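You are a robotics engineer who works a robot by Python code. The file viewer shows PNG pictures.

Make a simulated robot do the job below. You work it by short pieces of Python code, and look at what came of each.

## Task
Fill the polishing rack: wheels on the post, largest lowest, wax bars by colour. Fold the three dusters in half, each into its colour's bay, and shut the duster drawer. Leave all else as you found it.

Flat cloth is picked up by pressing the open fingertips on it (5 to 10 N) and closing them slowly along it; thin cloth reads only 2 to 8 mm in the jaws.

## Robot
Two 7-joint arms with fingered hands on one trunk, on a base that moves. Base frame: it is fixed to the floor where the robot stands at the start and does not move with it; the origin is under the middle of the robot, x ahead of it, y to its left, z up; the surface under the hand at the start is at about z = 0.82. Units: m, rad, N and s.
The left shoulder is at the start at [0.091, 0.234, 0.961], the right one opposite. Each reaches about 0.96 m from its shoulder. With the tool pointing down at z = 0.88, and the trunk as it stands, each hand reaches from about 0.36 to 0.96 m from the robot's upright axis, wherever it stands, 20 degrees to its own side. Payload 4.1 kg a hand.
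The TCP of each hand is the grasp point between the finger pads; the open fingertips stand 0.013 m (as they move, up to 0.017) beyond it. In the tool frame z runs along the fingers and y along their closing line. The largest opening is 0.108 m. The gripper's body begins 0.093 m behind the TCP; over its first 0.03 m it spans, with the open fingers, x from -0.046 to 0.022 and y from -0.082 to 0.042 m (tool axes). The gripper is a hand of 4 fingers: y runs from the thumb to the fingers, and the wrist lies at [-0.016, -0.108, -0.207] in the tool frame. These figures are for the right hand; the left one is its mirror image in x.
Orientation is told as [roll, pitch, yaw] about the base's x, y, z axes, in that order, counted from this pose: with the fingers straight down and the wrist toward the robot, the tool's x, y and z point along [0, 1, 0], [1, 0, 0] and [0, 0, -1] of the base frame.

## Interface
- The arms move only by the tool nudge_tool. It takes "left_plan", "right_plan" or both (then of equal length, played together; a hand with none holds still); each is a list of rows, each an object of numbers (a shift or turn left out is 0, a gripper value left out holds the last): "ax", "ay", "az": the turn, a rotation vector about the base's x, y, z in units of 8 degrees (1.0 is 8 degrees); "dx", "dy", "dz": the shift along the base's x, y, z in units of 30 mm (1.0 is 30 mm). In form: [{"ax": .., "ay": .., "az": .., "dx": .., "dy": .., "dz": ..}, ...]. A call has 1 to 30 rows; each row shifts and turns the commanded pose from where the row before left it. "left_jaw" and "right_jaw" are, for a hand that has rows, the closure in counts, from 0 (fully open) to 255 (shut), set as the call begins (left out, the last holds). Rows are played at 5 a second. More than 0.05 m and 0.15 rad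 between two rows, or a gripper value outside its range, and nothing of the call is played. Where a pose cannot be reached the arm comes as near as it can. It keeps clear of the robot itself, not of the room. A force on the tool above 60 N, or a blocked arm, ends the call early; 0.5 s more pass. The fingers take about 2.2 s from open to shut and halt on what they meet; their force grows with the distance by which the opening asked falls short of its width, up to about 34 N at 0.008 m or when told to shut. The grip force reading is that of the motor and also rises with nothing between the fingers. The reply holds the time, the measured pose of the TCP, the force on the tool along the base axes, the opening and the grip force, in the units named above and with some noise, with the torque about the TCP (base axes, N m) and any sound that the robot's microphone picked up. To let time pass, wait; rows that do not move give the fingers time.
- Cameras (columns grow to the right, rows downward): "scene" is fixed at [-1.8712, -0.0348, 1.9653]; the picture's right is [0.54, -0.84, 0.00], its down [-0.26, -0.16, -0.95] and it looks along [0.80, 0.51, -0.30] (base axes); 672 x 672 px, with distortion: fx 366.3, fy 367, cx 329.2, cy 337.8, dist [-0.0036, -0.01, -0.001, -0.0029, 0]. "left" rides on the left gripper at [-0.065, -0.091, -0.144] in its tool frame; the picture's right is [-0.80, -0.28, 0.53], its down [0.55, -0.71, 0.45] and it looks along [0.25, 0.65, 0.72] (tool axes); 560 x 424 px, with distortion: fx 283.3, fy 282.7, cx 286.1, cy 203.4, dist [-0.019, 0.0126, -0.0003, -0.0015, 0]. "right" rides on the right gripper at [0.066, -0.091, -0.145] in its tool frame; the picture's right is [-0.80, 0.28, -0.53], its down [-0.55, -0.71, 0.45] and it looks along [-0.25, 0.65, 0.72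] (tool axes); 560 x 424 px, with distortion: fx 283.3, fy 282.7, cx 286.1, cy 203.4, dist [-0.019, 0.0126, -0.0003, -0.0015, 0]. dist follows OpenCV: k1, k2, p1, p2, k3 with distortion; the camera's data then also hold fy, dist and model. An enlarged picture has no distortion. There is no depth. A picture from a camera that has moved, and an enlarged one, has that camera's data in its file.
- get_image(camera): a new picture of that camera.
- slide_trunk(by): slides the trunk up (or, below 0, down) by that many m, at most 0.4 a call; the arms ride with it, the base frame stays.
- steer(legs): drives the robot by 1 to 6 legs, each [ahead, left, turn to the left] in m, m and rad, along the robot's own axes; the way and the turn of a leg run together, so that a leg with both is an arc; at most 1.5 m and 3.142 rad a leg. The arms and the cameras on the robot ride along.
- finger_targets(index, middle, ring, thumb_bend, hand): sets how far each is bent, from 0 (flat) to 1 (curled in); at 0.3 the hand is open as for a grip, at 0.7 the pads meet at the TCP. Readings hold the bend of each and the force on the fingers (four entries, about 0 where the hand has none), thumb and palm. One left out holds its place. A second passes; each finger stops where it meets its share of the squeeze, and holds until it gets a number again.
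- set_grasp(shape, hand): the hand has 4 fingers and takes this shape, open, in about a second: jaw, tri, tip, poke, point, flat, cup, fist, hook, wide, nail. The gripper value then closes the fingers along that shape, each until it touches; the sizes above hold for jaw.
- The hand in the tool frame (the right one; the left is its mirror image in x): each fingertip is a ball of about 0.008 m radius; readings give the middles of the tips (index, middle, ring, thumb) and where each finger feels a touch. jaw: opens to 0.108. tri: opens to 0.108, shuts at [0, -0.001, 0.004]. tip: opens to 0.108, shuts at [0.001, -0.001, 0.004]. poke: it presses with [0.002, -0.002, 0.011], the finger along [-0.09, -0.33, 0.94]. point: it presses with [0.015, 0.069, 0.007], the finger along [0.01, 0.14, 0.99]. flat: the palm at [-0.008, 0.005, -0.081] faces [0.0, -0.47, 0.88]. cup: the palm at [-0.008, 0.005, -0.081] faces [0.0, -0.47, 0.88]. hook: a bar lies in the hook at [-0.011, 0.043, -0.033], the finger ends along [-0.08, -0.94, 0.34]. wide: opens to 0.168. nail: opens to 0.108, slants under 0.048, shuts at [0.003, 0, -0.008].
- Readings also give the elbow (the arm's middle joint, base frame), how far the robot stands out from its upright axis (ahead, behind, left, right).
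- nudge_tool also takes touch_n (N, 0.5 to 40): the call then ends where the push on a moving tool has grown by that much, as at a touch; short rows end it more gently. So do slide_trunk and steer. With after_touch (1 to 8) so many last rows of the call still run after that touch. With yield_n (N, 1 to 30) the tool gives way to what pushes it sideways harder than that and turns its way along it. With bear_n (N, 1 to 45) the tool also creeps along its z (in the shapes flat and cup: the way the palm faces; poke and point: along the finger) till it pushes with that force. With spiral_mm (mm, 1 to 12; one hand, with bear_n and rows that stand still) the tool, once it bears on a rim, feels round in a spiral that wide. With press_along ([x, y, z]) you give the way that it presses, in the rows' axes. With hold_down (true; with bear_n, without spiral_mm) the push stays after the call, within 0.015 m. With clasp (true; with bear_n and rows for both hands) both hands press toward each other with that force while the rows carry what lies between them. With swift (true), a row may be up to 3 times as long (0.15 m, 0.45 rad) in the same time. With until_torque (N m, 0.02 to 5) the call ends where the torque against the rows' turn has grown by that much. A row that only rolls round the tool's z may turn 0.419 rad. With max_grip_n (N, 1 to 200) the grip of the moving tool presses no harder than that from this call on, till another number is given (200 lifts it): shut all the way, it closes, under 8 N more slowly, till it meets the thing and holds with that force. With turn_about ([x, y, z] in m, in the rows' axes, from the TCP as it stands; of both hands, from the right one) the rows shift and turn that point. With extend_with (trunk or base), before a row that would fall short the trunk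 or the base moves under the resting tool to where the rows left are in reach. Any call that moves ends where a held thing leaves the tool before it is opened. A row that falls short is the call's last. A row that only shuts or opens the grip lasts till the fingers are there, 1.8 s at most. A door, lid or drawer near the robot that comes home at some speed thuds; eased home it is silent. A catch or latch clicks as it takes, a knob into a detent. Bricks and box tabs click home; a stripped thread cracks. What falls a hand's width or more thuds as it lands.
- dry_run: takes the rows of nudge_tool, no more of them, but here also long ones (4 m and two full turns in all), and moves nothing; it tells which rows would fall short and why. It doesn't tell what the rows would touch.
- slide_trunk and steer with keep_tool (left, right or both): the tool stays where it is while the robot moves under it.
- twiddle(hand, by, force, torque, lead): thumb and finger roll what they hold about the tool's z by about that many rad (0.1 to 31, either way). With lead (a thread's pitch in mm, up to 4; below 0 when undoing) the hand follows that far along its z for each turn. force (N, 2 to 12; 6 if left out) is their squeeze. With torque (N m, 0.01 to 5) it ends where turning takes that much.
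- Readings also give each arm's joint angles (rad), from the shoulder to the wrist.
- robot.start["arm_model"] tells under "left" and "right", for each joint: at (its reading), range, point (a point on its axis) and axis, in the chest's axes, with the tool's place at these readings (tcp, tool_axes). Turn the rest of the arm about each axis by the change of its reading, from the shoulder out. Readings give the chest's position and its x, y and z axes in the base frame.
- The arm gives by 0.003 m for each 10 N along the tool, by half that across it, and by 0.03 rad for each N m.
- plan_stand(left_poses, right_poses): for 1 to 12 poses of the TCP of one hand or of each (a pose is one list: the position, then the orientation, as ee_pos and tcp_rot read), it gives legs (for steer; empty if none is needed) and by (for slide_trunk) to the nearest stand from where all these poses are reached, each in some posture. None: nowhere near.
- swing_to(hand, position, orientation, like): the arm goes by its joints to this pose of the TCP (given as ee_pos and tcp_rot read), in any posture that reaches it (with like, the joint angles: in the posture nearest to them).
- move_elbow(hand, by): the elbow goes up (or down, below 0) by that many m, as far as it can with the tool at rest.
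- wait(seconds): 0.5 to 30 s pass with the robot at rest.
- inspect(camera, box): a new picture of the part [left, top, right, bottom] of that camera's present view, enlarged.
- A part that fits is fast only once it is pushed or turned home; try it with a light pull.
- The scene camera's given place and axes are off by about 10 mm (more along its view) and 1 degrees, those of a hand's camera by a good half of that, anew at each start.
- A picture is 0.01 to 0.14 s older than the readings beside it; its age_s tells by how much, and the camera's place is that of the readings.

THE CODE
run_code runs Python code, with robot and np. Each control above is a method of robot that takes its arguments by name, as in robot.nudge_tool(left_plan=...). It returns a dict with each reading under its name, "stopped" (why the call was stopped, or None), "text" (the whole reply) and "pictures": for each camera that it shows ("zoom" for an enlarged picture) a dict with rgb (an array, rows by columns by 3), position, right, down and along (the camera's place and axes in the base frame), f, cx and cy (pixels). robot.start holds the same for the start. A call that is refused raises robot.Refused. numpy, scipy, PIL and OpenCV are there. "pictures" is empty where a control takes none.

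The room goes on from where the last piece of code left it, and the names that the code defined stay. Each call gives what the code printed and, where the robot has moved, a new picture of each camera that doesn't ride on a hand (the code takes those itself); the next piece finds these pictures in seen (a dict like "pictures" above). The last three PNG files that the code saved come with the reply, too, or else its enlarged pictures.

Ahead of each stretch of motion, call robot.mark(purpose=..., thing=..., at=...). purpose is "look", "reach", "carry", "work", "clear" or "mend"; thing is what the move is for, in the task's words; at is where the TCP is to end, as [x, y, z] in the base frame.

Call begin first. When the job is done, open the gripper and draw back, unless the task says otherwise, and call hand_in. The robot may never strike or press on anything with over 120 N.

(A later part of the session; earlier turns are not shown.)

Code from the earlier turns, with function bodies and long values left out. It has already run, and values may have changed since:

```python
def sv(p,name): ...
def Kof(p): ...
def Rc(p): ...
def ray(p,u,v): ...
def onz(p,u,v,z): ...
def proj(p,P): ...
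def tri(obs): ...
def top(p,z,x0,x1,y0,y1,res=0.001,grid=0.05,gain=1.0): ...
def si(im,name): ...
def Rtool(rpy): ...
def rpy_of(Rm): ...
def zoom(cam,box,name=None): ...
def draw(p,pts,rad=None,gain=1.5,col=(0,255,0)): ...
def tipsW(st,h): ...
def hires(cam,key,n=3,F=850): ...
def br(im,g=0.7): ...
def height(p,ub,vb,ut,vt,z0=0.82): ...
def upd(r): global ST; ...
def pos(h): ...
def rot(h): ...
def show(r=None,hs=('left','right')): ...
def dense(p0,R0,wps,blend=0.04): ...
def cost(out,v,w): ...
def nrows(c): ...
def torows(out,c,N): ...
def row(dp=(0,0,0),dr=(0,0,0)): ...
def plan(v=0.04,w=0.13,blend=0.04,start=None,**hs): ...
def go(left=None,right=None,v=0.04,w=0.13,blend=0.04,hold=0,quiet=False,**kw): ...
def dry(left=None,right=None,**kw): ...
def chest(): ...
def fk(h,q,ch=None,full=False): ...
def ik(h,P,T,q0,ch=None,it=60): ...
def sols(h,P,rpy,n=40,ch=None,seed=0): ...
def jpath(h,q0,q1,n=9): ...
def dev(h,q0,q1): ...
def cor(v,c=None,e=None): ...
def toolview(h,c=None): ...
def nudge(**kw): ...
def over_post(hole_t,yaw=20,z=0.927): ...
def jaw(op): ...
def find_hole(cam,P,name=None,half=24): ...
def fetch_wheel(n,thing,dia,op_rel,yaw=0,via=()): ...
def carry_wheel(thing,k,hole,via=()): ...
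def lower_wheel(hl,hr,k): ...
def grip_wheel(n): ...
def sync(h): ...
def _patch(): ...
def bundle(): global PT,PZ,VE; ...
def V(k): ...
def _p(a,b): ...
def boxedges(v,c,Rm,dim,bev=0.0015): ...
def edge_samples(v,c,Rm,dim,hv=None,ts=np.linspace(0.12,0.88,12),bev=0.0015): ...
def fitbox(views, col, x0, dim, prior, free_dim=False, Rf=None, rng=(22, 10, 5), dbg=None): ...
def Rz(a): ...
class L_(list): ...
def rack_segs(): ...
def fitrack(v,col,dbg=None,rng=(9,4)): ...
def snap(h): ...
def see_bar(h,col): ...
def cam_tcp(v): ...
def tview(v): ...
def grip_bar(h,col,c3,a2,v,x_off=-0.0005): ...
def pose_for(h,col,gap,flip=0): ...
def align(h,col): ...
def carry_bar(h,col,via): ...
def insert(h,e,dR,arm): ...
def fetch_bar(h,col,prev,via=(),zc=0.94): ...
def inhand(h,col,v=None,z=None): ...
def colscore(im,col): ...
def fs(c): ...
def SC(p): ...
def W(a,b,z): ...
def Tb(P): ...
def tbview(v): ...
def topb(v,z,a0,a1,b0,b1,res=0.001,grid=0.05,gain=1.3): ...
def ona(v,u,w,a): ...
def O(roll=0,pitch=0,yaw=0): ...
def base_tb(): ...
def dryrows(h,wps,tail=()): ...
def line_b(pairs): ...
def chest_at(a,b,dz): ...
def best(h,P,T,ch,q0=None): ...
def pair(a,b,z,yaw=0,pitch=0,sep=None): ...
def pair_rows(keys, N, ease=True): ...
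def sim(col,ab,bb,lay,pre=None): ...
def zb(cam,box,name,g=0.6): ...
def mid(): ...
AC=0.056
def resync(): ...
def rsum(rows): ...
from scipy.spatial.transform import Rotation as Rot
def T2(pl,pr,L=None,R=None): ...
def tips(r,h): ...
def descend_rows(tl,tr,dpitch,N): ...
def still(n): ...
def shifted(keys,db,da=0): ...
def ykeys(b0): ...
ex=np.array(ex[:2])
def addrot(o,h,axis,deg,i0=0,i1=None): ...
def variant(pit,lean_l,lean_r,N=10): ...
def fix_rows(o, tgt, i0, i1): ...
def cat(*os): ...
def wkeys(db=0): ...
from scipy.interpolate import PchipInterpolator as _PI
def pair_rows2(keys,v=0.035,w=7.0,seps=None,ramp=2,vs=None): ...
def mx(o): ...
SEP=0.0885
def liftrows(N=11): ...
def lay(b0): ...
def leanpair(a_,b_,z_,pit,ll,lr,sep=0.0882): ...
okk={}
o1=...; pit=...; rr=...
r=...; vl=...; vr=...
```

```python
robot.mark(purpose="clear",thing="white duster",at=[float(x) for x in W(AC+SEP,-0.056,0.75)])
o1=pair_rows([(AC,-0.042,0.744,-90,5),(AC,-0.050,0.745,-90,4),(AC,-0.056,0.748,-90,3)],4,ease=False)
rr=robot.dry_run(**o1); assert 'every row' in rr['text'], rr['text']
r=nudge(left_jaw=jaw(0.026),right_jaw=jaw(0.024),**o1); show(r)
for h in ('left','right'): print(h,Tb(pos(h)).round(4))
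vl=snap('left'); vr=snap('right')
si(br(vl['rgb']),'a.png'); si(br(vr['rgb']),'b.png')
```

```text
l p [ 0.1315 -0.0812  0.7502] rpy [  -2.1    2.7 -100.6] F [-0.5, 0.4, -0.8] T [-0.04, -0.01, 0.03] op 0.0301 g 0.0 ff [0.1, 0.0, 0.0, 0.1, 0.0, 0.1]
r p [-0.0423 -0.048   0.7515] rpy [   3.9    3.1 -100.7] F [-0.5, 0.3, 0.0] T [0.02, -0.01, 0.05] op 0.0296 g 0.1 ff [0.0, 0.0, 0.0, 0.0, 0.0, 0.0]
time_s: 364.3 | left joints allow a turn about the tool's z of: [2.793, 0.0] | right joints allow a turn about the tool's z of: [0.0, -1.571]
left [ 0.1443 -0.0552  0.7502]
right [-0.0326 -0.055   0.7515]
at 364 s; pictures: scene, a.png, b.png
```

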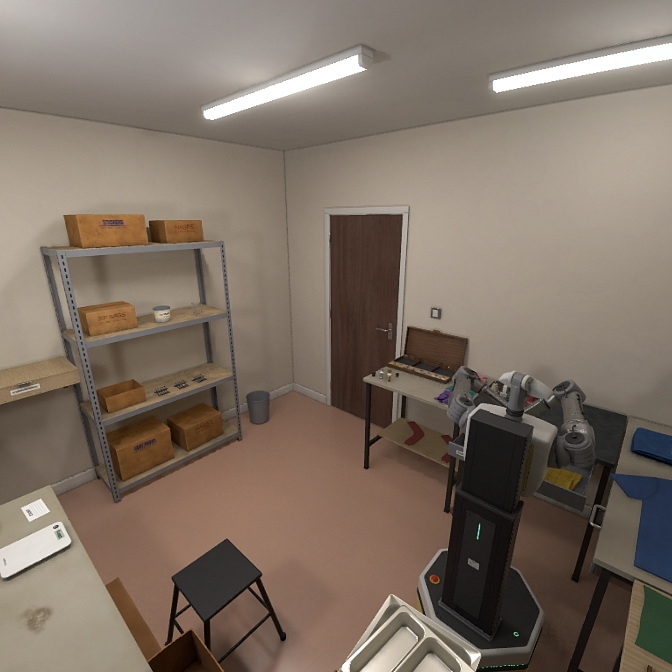

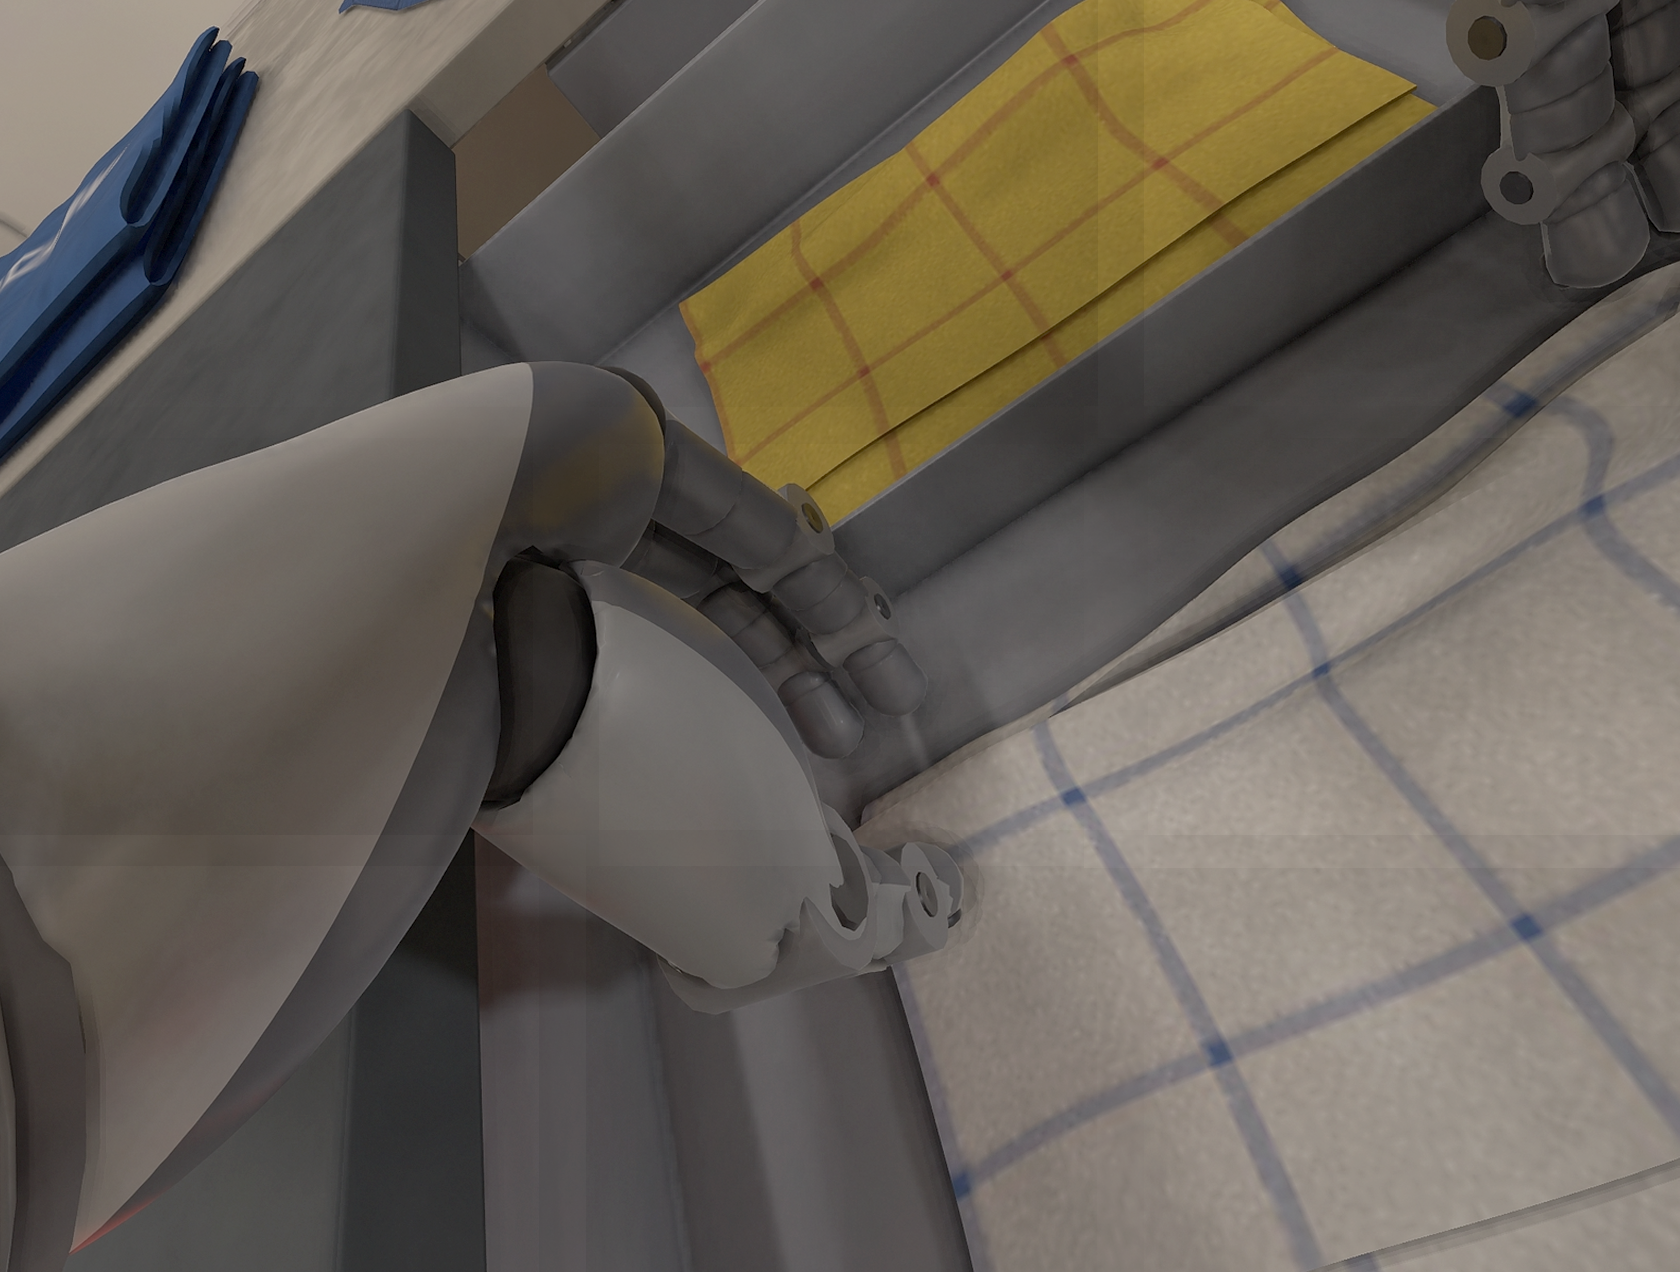

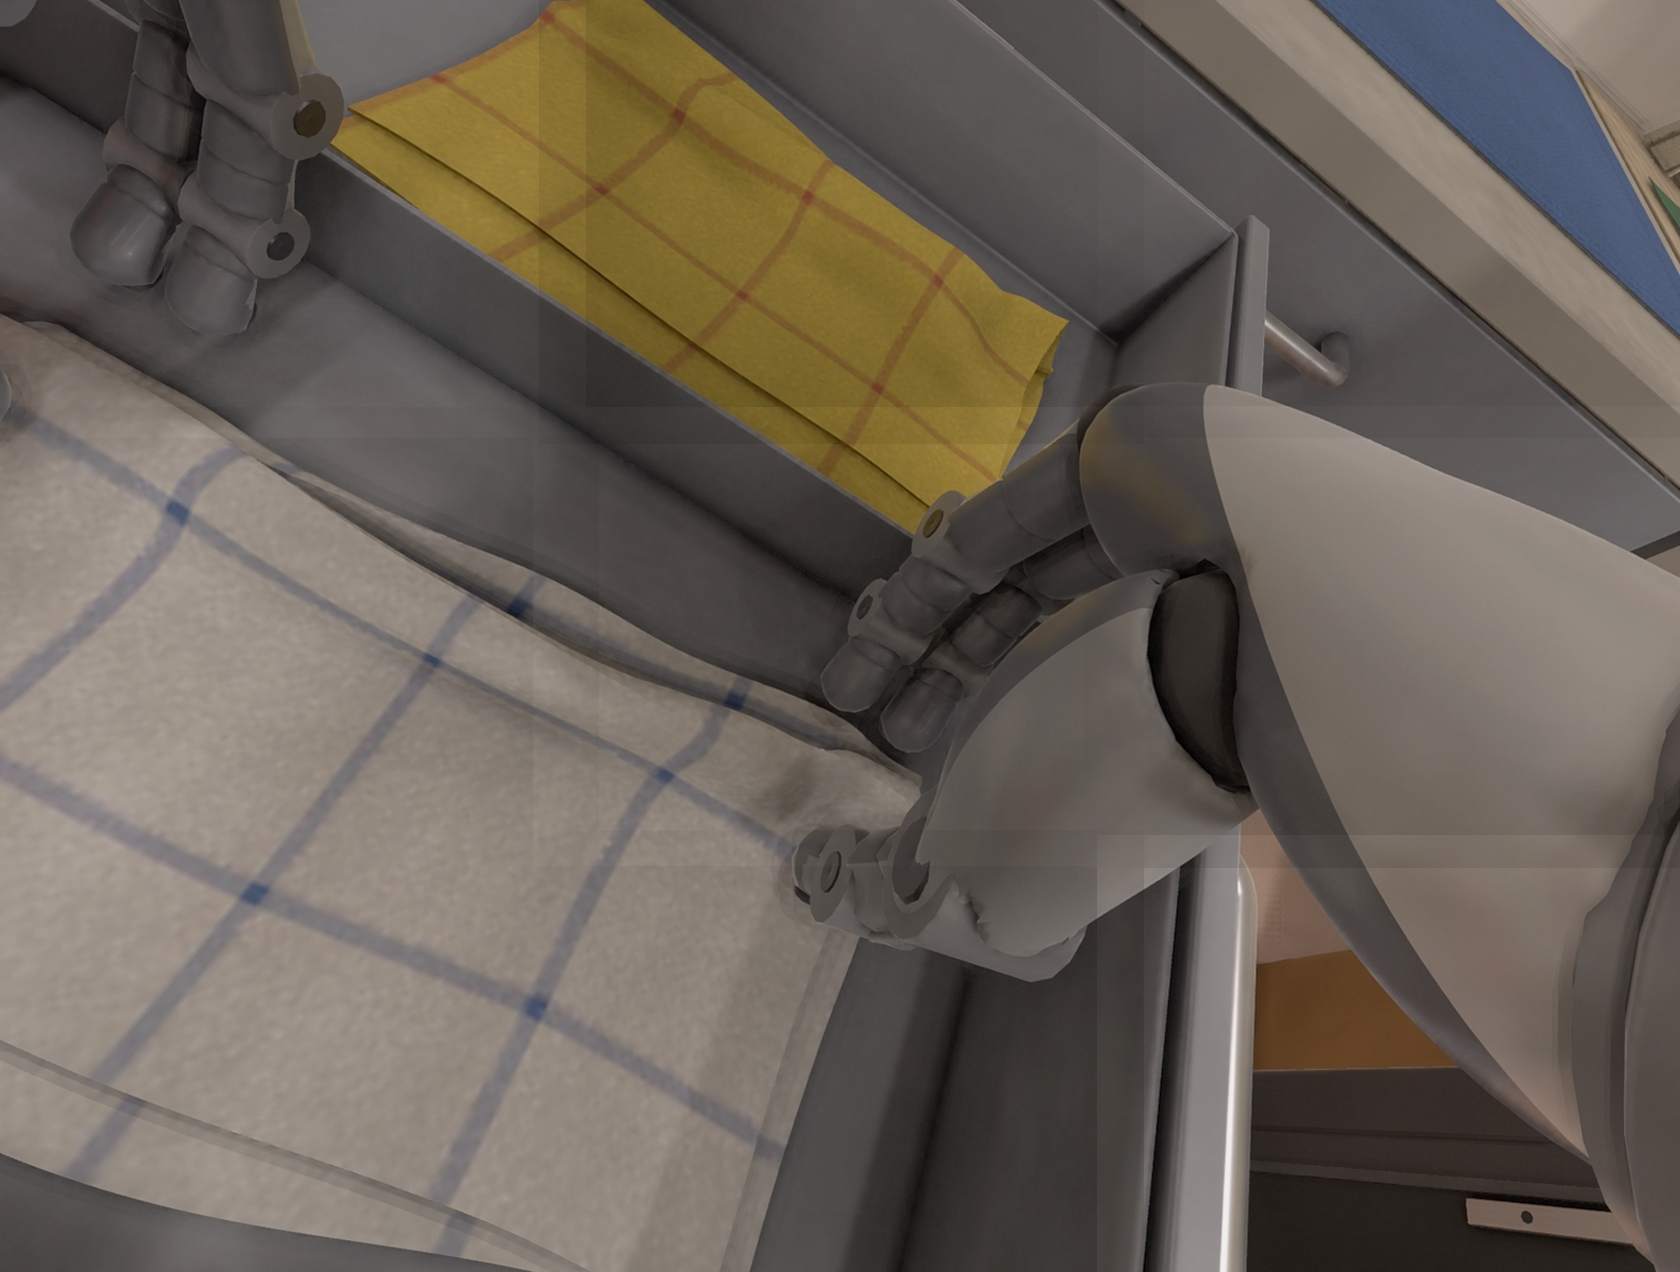

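```python
A=topb(vl,0.727,-0.11,0.22,-0.14,0.10,res=0.0004,grid=0.025,gain=1.4); B=topb(vr,0.727,-0.11,0.22,-0.14,0.10,res=0.0004,grid=0.025,gain=1.4)
si(np.hstack([A,B]),'c.png')
for nm,pl,pr in [('s1 m',(1526,927),(256,893)),('s2 q1',(1073,797),(177,511)),('s2 m',(1322,670),(432,660)),('s2 q3',(1594,505),(665,775)),('crest q1',(1042,725),(235,452)),('crest m',(1297,600),(472,600)),('s3 m',(1290,577),(518,608)),('s3 q3',(1520,405),(735,700)),('out m',(1268,543),(535,577))]:
    o=T2(pl,pr); print(nm,Tb(o[0]).round(4),o[1])
```

```text
s1 m [0.0586 0.0131 0.7227] [0.0008, 0.0008]
s2 q1 [ 0.1134 -0.0393  0.7321] [0.001, 0.001]
s2 m [ 0.0587 -0.0384  0.7299] [0.0009, 0.0009]
s2 q3 [ 0.0036 -0.0412  0.7288] [0.0009, 0.0009]
crest q1 [ 0.1106 -0.0523  0.7413] [0.0012, 0.0012]
crest m [ 0.057  -0.0464  0.7466] [0.0005, 0.0005]
s3 m [ 0.0514 -0.0598  0.7278] [0.001, 0.001]
s3 q3 [-0.0032 -0.0673  0.7276] [0.0009, 0.0009]
out m [ 0.0517 -0.0655  0.7346] [0.0012, 0.0012]
at 364 s; pictures: c.png
```

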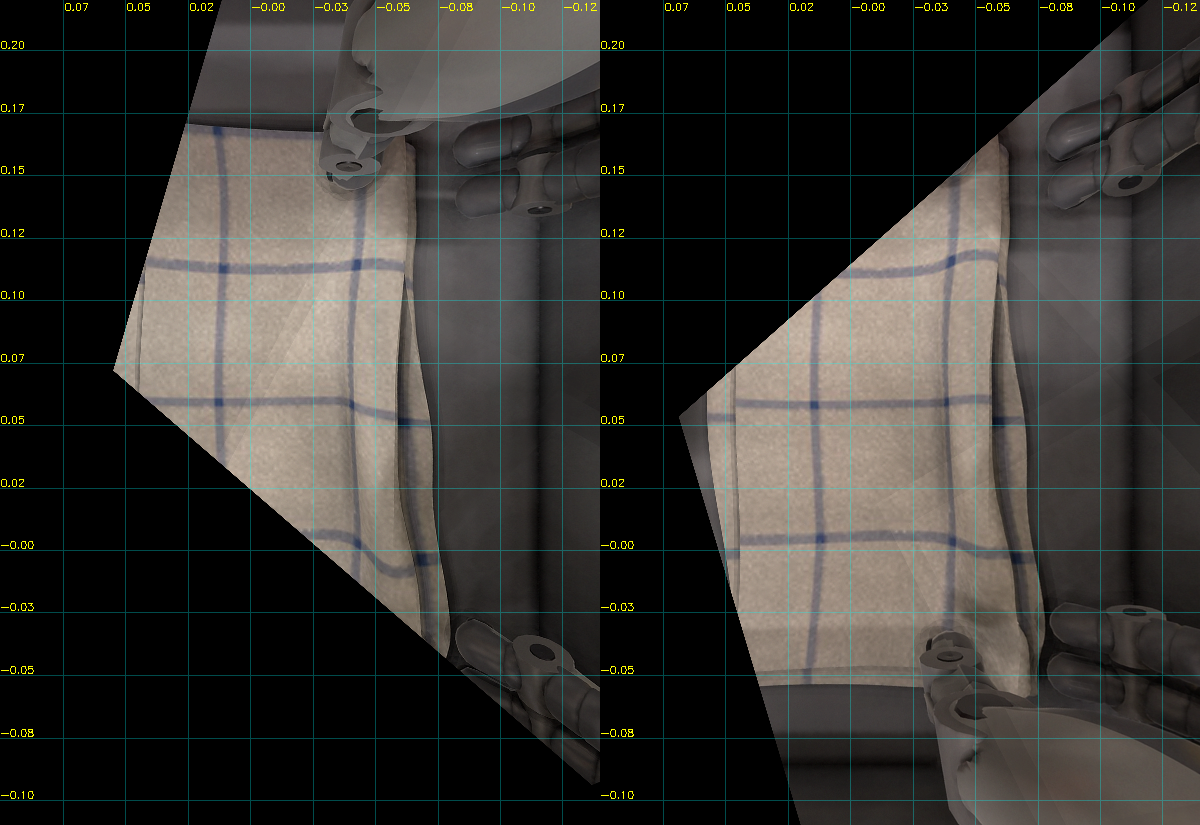

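```python
robot.mark(purpose="clear",thing="white duster",at=[float(x) for x in W(AC+SEP,-0.03,0.87)])
o1=pair_rows2([(AC,-0.056,0.748,-90,3),(AC,-0.058,0.775,-90,2),(AC,-0.05,0.82,-90,0),(AC,-0.03,0.87,-90,0)],vs=[0.02,0.03,0.035],ramp=1)
rr=robot.dry_run(**o1); assert 'every row' in rr['text'], rr['text']
r=nudge(**o1); show(r)
for h in ('left','right'): print(h,Tb(pos(h)).round(4),r[h+'_joint angles'])
vl=snap('left'); vr=snap('right')
si(br(vl['rgb']),'a.png'); si(br(vr['rgb']),'b.png')
A=topb(vl,0.727,-0.11,0.22,-0.14,0.10,res=0.0004,grid=0.025,gain=1.4); B=topb(vr,0.727,-0.11,0.22,-0.14,0.10,res=0.0004,grid=0.025,gain=1.4)
si(np.hstack([A,B]),'c.png')
```

```text
l p [ 0.135  -0.0556  0.8692] rpy [  -2.    -0.3 -100.6] F [-0.8, -0.2, 0.7] T [0.0, 0.03, 0.0] op 0.0301 g 0.0 ff [0.0, 0.0, 0.0, 0.0, 0.0, 0.0]
r p [-0.0408 -0.023   0.8722] rpy [   4.2    0.  -100.7] F [-0.4, 0.6, 1.0] T [-0.02, 0.01, 0.0] op 0.0296 g 0.0 ff [0.0, 0.0, 0.0, 0.1, 0.0, 0.0]
time_s: 366.1 | left joints allow a turn about the tool's z of: [2.967, -0.175] | right joints allow a turn about the tool's z of: [0.175, -4.538]
left [ 0.143  -0.0294  0.8692] [1.614, 0.935, -1.593, 2.053, 1.852, -0.63, -0.269]
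right [-0.0358 -0.0302  0.8722] [2.042, 0.237, -1.808, 1.854, -1.159, 1.56, 0.243]
at 366 s; pictures: scene, a.png, b.png, c.png
```

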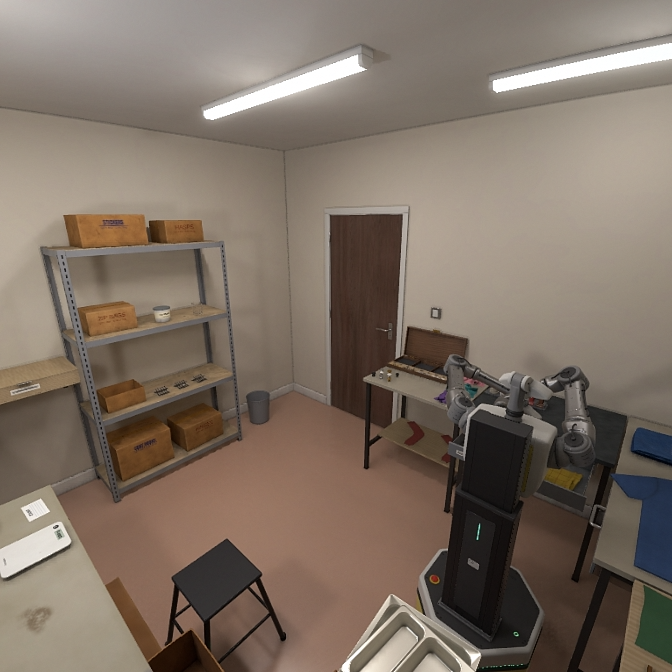

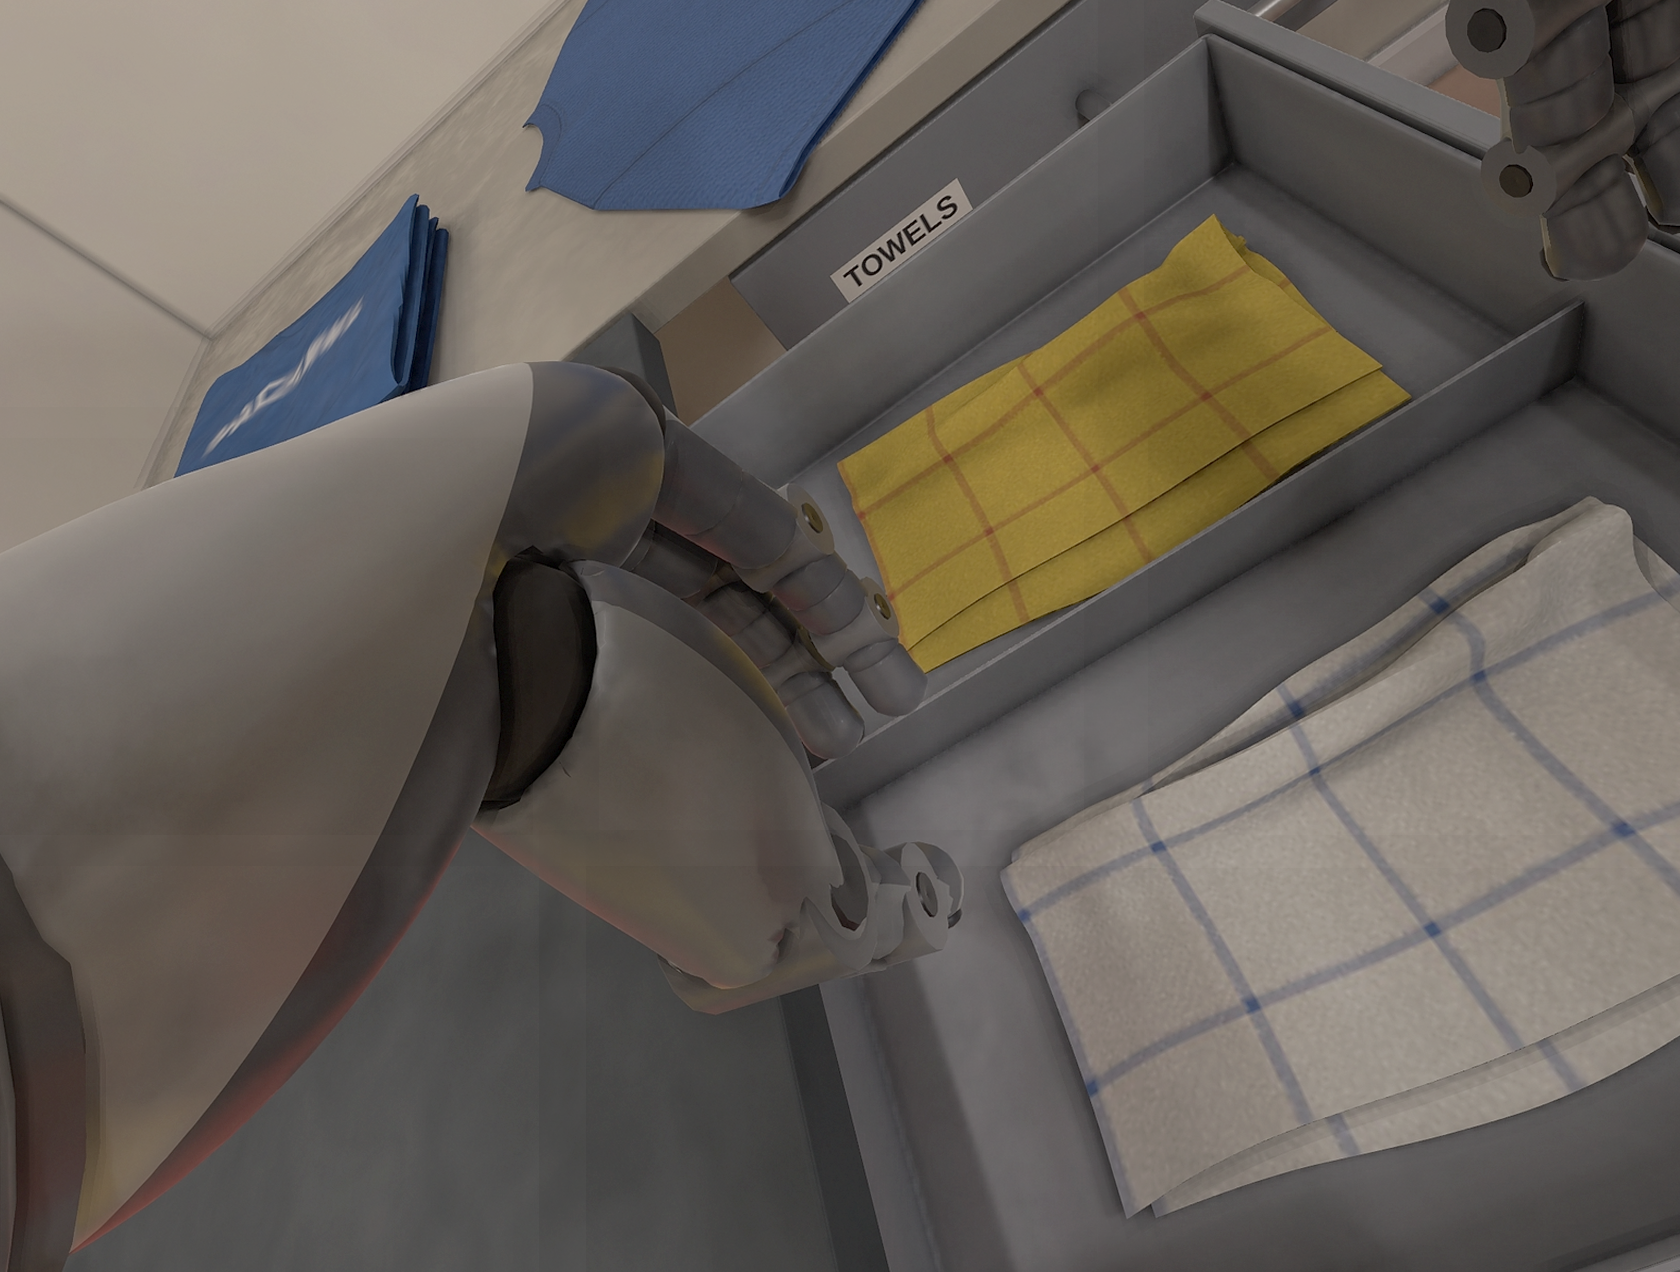

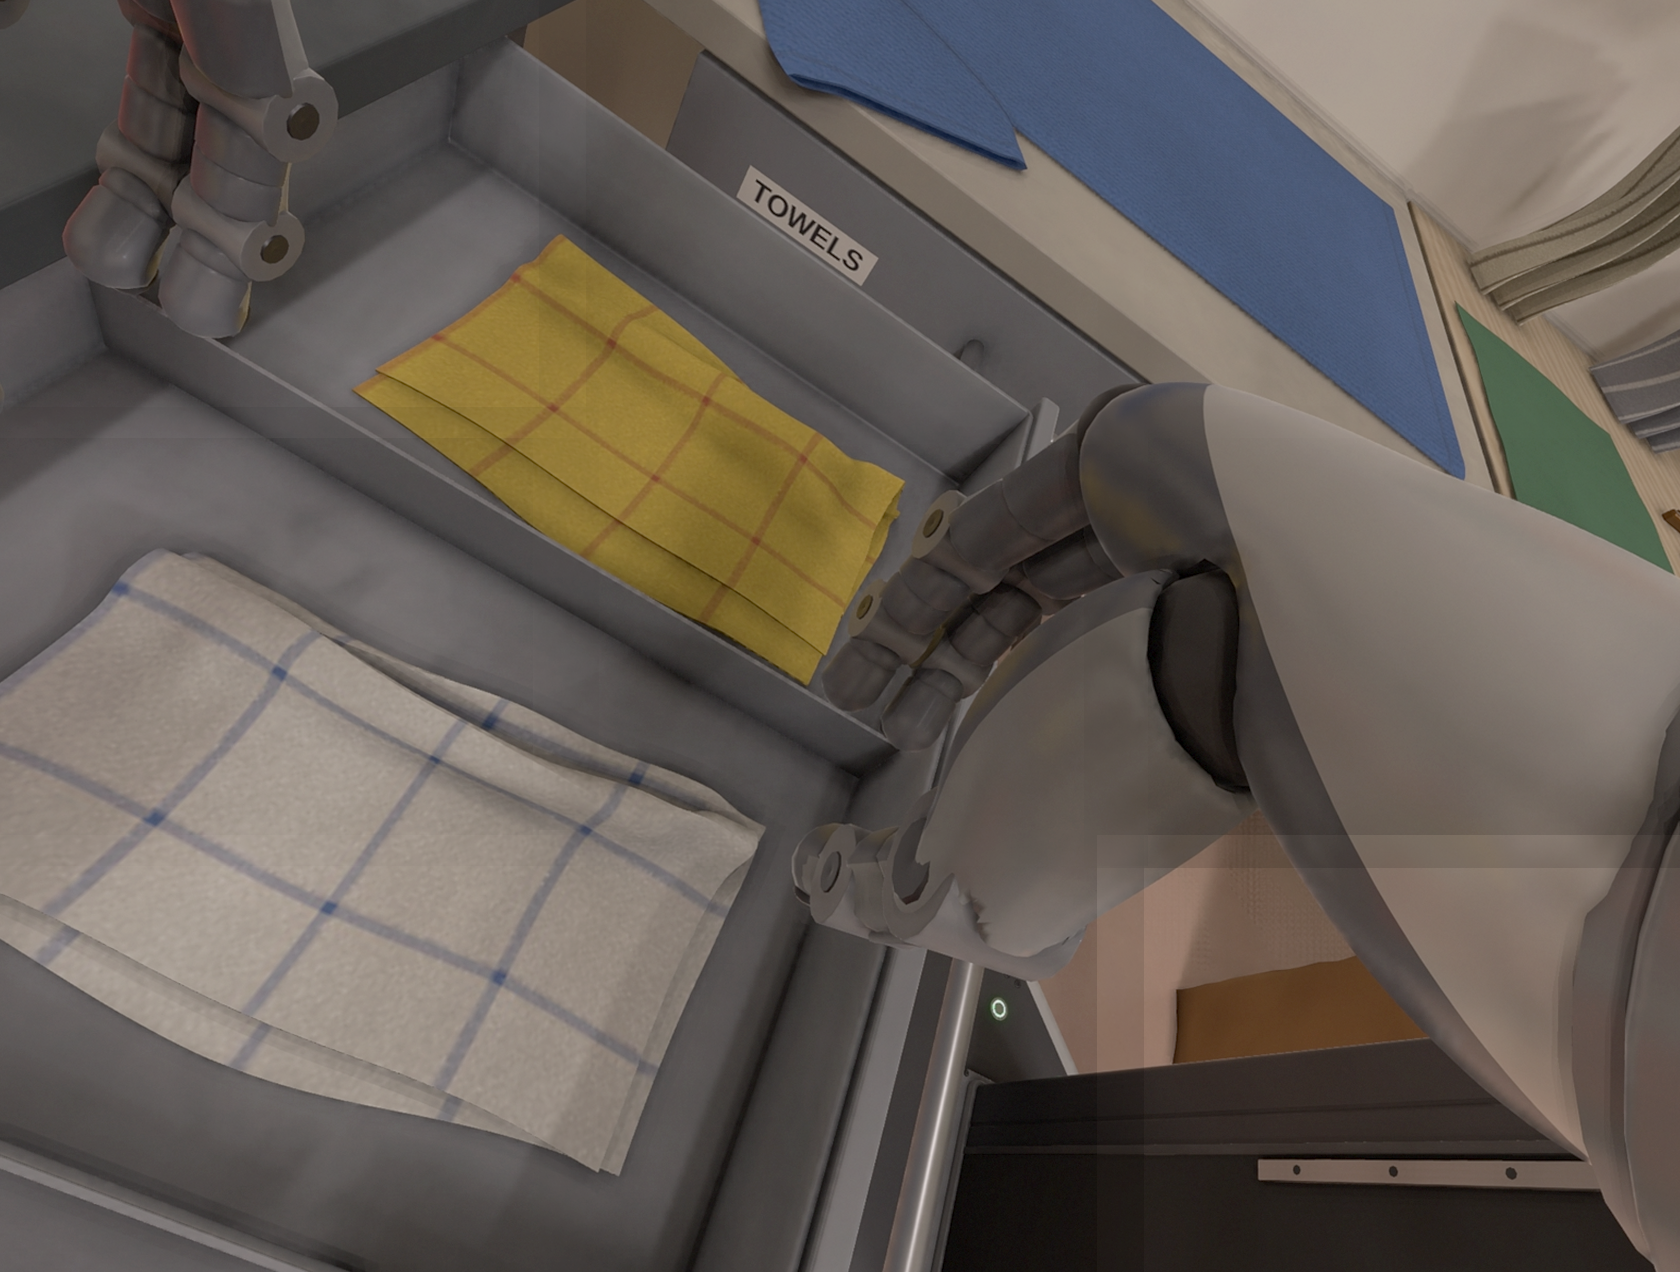

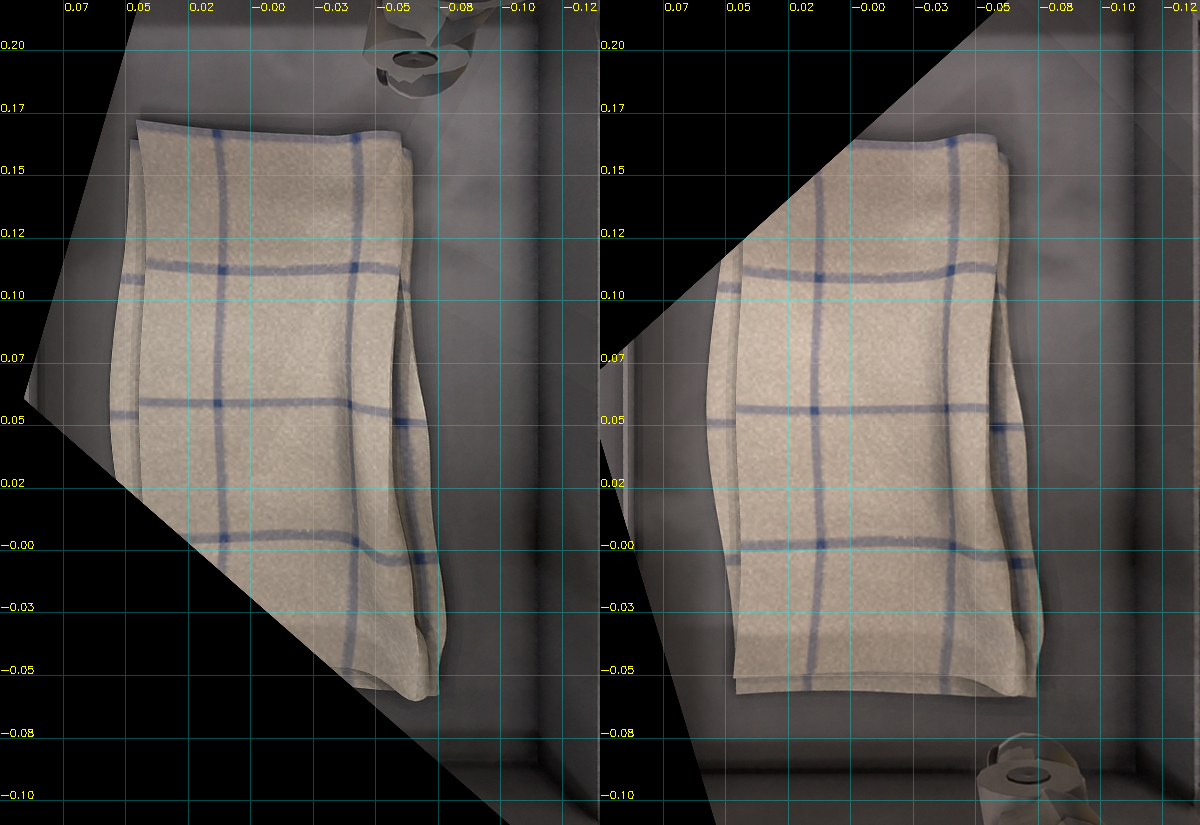

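```python
resync()
def key_now(h):
    return Tb(pos(h)), rot(h)
from scipy.spatial.transform import RotationSpline
def two_rows(KL,KR,ns,ramp0=2,ramp1=2):
    # KL,KR: lists of (a,b,z,roll,pitch,yaw), same length; ns: rows per leg
    s=np.r_[0,np.cumsum(ns)].astype(float); N=int(round(s[-1]+0.5*(ramp0+ramp1)))
    vel=np.ones(N)
    for i in range(ramp0): vel[i]=min(vel[i],(i+1)/(ramp0+1))
    for i in range(ramp1): vel[-1-i]=min(vel[-1-i],(i+1)/(ramp1+1))
    ss=np.r_[0,np.cumsum(vel)]/vel.sum()*s[-1]; o={}
    for h,K in (('left',KL),('right',KR)):
        if K is None: continue
        Q=_PI(s,np.array(K,float),axis=0)(ss)
        o[h+'_plan']=[row(W(*Q[i+1,:3])-W(*Q[i,:3]),Rot.from_matrix(O(*Q[i+1,3:])@O(*Q[i,3:]).T).as_rotvec()) for i in range(N)]
    return o
def rpy_b(h):
    B_=O(0,0,0); Rz=Rot.from_euler('z',np.arctan2(ex[1],ex[0])).as_matrix()
    M=Rz.T@rot(h)@B_.T@Rz
    return Rot.from_matrix(M).as_euler('xyz',degrees=True)
for h in ('left','right'):
    e=rpy_b(h); print(h,e.round(2), np.degrees(Rot.from_matrix(O(*e)@rot(h).T).magnitude()).round(3))
def shut_keys(da,bp=-0.16):
    L0=tuple(Tb(pos('left')))+tuple(rpy_b('left')); R0=tuple(Tb(pos('right')))+tuple(rpy_b('right'))
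    Lr=(0.11+da-DA,0.17,0.93,0,0,-40)
    KL=[L0,(0.13+da-DA,0.07,0.90,0,0,-68),Lr,Lr,Lr,Lr]
    KR=[R0,(-0.155+da,bp+0.06,0.855,0,-3,-55),(-0.145+da,bp,0.79,0,-12,-15),(-0.125+da,bp,0.762,0,-18,-5),(0.02+da,bp,0.76,0,-38,0),(0.195+da,bp,0.757,0,-54,0)]
    return KL,KR
for DA in (0.14,0.16):
  for bp in (-0.16,-0.21):
    o=two_rows(*shut_keys(DA,bp),[5,6,2,6,7])
    print(DA,bp,mx(o),robot.dry_run(**o)['text'].split('left fingertips')[0][:330].strip())
print(r['stands out'],base_tb())
```

```text
left [ -2.03  -0.36 -89.87] 0.0
right [  4.18   0.01 -89.9 ] 0.0
0.14 -0.16 (28, np.float64(0.0276), np.float64(7.14)) right hand would fall short: row 25, 26 (row 25: joint 3, 5 at its end (1 is at the shoulder); short by 0.009 m and 0.017 rad; another posture of the arm reaches the last pose; with extend_with the robot looks for a place from which the rows are in reach)
0.14 -0.21 (28, np.float64(0.0281), np.float64(7.14)) right hand would fall short: row 12, 22, 24, 26 (row 12: the arm would meet the robot's body; short by 0.004 m and 0.035 rad; another posture of the arm reaches the last pose; with extend_with the robot looks for a place from which the rows are in reach)
0.16 -0.16 (28, np.float64(0.0276), np.float64(7.14)) right hand would fall short: row 25, 27 (row 25: joint 3, 5 at its end (1 is at the shoulder); short by 0.018 m and 0.035 rad; another posture of the arm reaches the last pose; with extend_with the robot looks for a place from which the rows are in reach)
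0.16 -0.21 (28, np.float64(0.0295), np.float64(7.14)) right hand would fall short: row 20, 21, 23, 24, 26 (row 20: joint 3, 5 at its end (1 is at the shoulder); short by 0.01 m and 0.017 rad; another posture of the arm reaches the last pose; with extend_with the robot looks for a place from which the rows are in reach)
[0.613, 0.289, 0.499, 0.31] (array([-0.4002, -0.0501]), -0.3080854460248883)
at 366 s; pictures: scene
```

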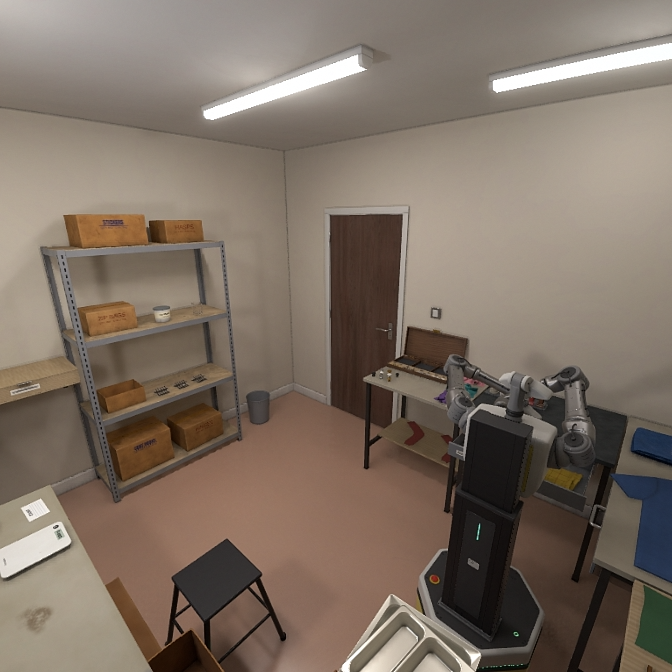

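```python
def shutH(DA,yaws,pits,bp=-0.025):
    L0=tuple(Tb(pos('left')))+tuple(rpy_b('left')); R0=tuple(Tb(pos('right')))+tuple(rpy_b('right'))
    Lr=(0.12,0.27,0.93,0,0,-30)
    KL=[L0,(0.135,0.09,0.90,0,0,-68),(0.125,0.21,0.925,0,0,-42),Lr,Lr]
    KR=[R0,(-0.19+DA,bp,0.80,0,pits[0],yaws[0]),(-0.183+DA,bp,0.744,0,pits[0],yaws[0]),(-0.02+DA,bp,0.742,0,pits[1],yaws[1]),(0.152+DA,bp,0.742,0,pits[2],yaws[2])]
    return KL,KR
for DA in (0.15,):
  for yaws,pits in (((-90,-90,-90),(0,0,0)),((-80,-60,-45),(0,-3,-8)),((-70,-40,-20),(0,-8,-15))):
    o=two_rows(*shutH(DA,yaws,pits),[4,4,7,7])
    print(DA,yaws,pits,mx(o),robot.dry_run(**o)['text'].split('left fingertips')[0][:330].strip())
# where the handle is now, from the right hand's camera
print(Tb(onz(vr,925,1150,0.7515)).round(4),Tb(onz(vr,958,1010,0.7515)).round(4), 'panel top',Tb(onz(vr,878,1120,0.791)).round(4),Tb(onz(vr,843,1120,0.791)).round(4))
```

```text
0.15 (-90, -90, -90) (0, 0, 0) (24, np.float64(0.036), np.float64(7.67)) every row is in reach
0.15 (-80, -60, -45) (0, -3, -8) (24, np.float64(0.036), np.float64(7.67)) every row is in reach
0.15 (-70, -40, -20) (0, -8, -15) (24, np.float64(0.036), np.float64(7.67)) every row is in reach
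[-0.1433  0.0089  0.7515] [-0.1446 -0.0367  0.7515] panel top [-0.1034  0.0157  0.791 ] [-0.0931  0.0194  0.791 ]
at 366 s; pictures: scene
```

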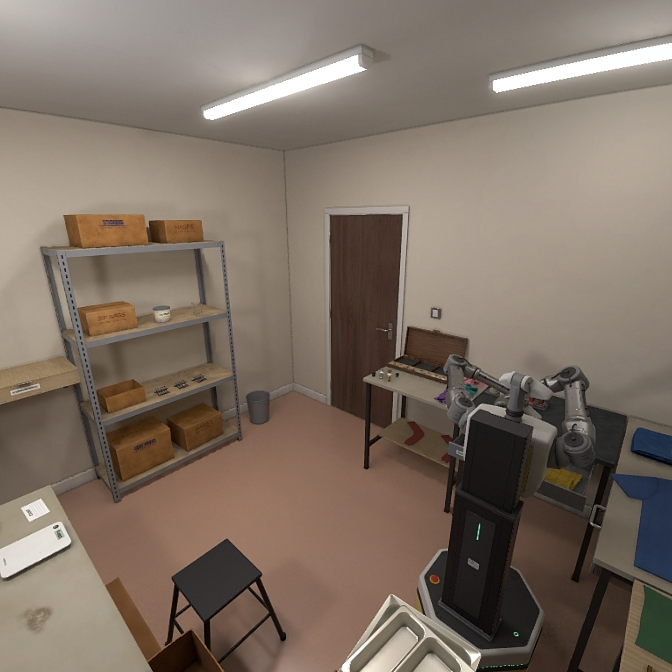

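```python
robot.mark(purpose="reach",thing="duster drawer",at=[float(x) for x in W(-0.172,-0.025,0.742)])
r=robot.steer(legs=[[-0.15,0.0,0.0]]); upd(r); resync(); show(r)
print(base_tb())
for h in ('left','right'): print(h,Tb(pos(h)).round(4))
vl=snap('left'); vr=snap('right')
si(br(vr['rgb']),'b.png'); si(topb(vr,0.7515,-0.25,0.05,-0.2,0.15,res=0.0004,grid=0.025,gain=1.4),'c.png')
```

```text
l p [-0.0117 -0.0236  0.8696] rpy [  -2.1   -0.3 -100.2] F [0.2, -0.3, 0.2] T [-0.01, 0.01, -0.01] op 0.0301 g 0.0 ff [0.0, 0.0, 0.1, 0.0, 0.0, 0.1]
r p [-0.1864  0.008   0.8694] rpy [   4.1    0.1 -100.2] F [0.4, -0.2, -0.1] T [-0.01, 0.04, 0.0] op 0.0296 g 0.1 ff [0.0, 0.0, 0.1, 0.0, 0.0, 0.1]
time_s: 368.0
(array([-0.5536, -0.0429]), 0.2648723491059357)
left [-0.0071 -0.0254  0.8696]
right [-0.1846 -0.0269  0.8694]
at 368 s; pictures: scene, b.png, c.png
```

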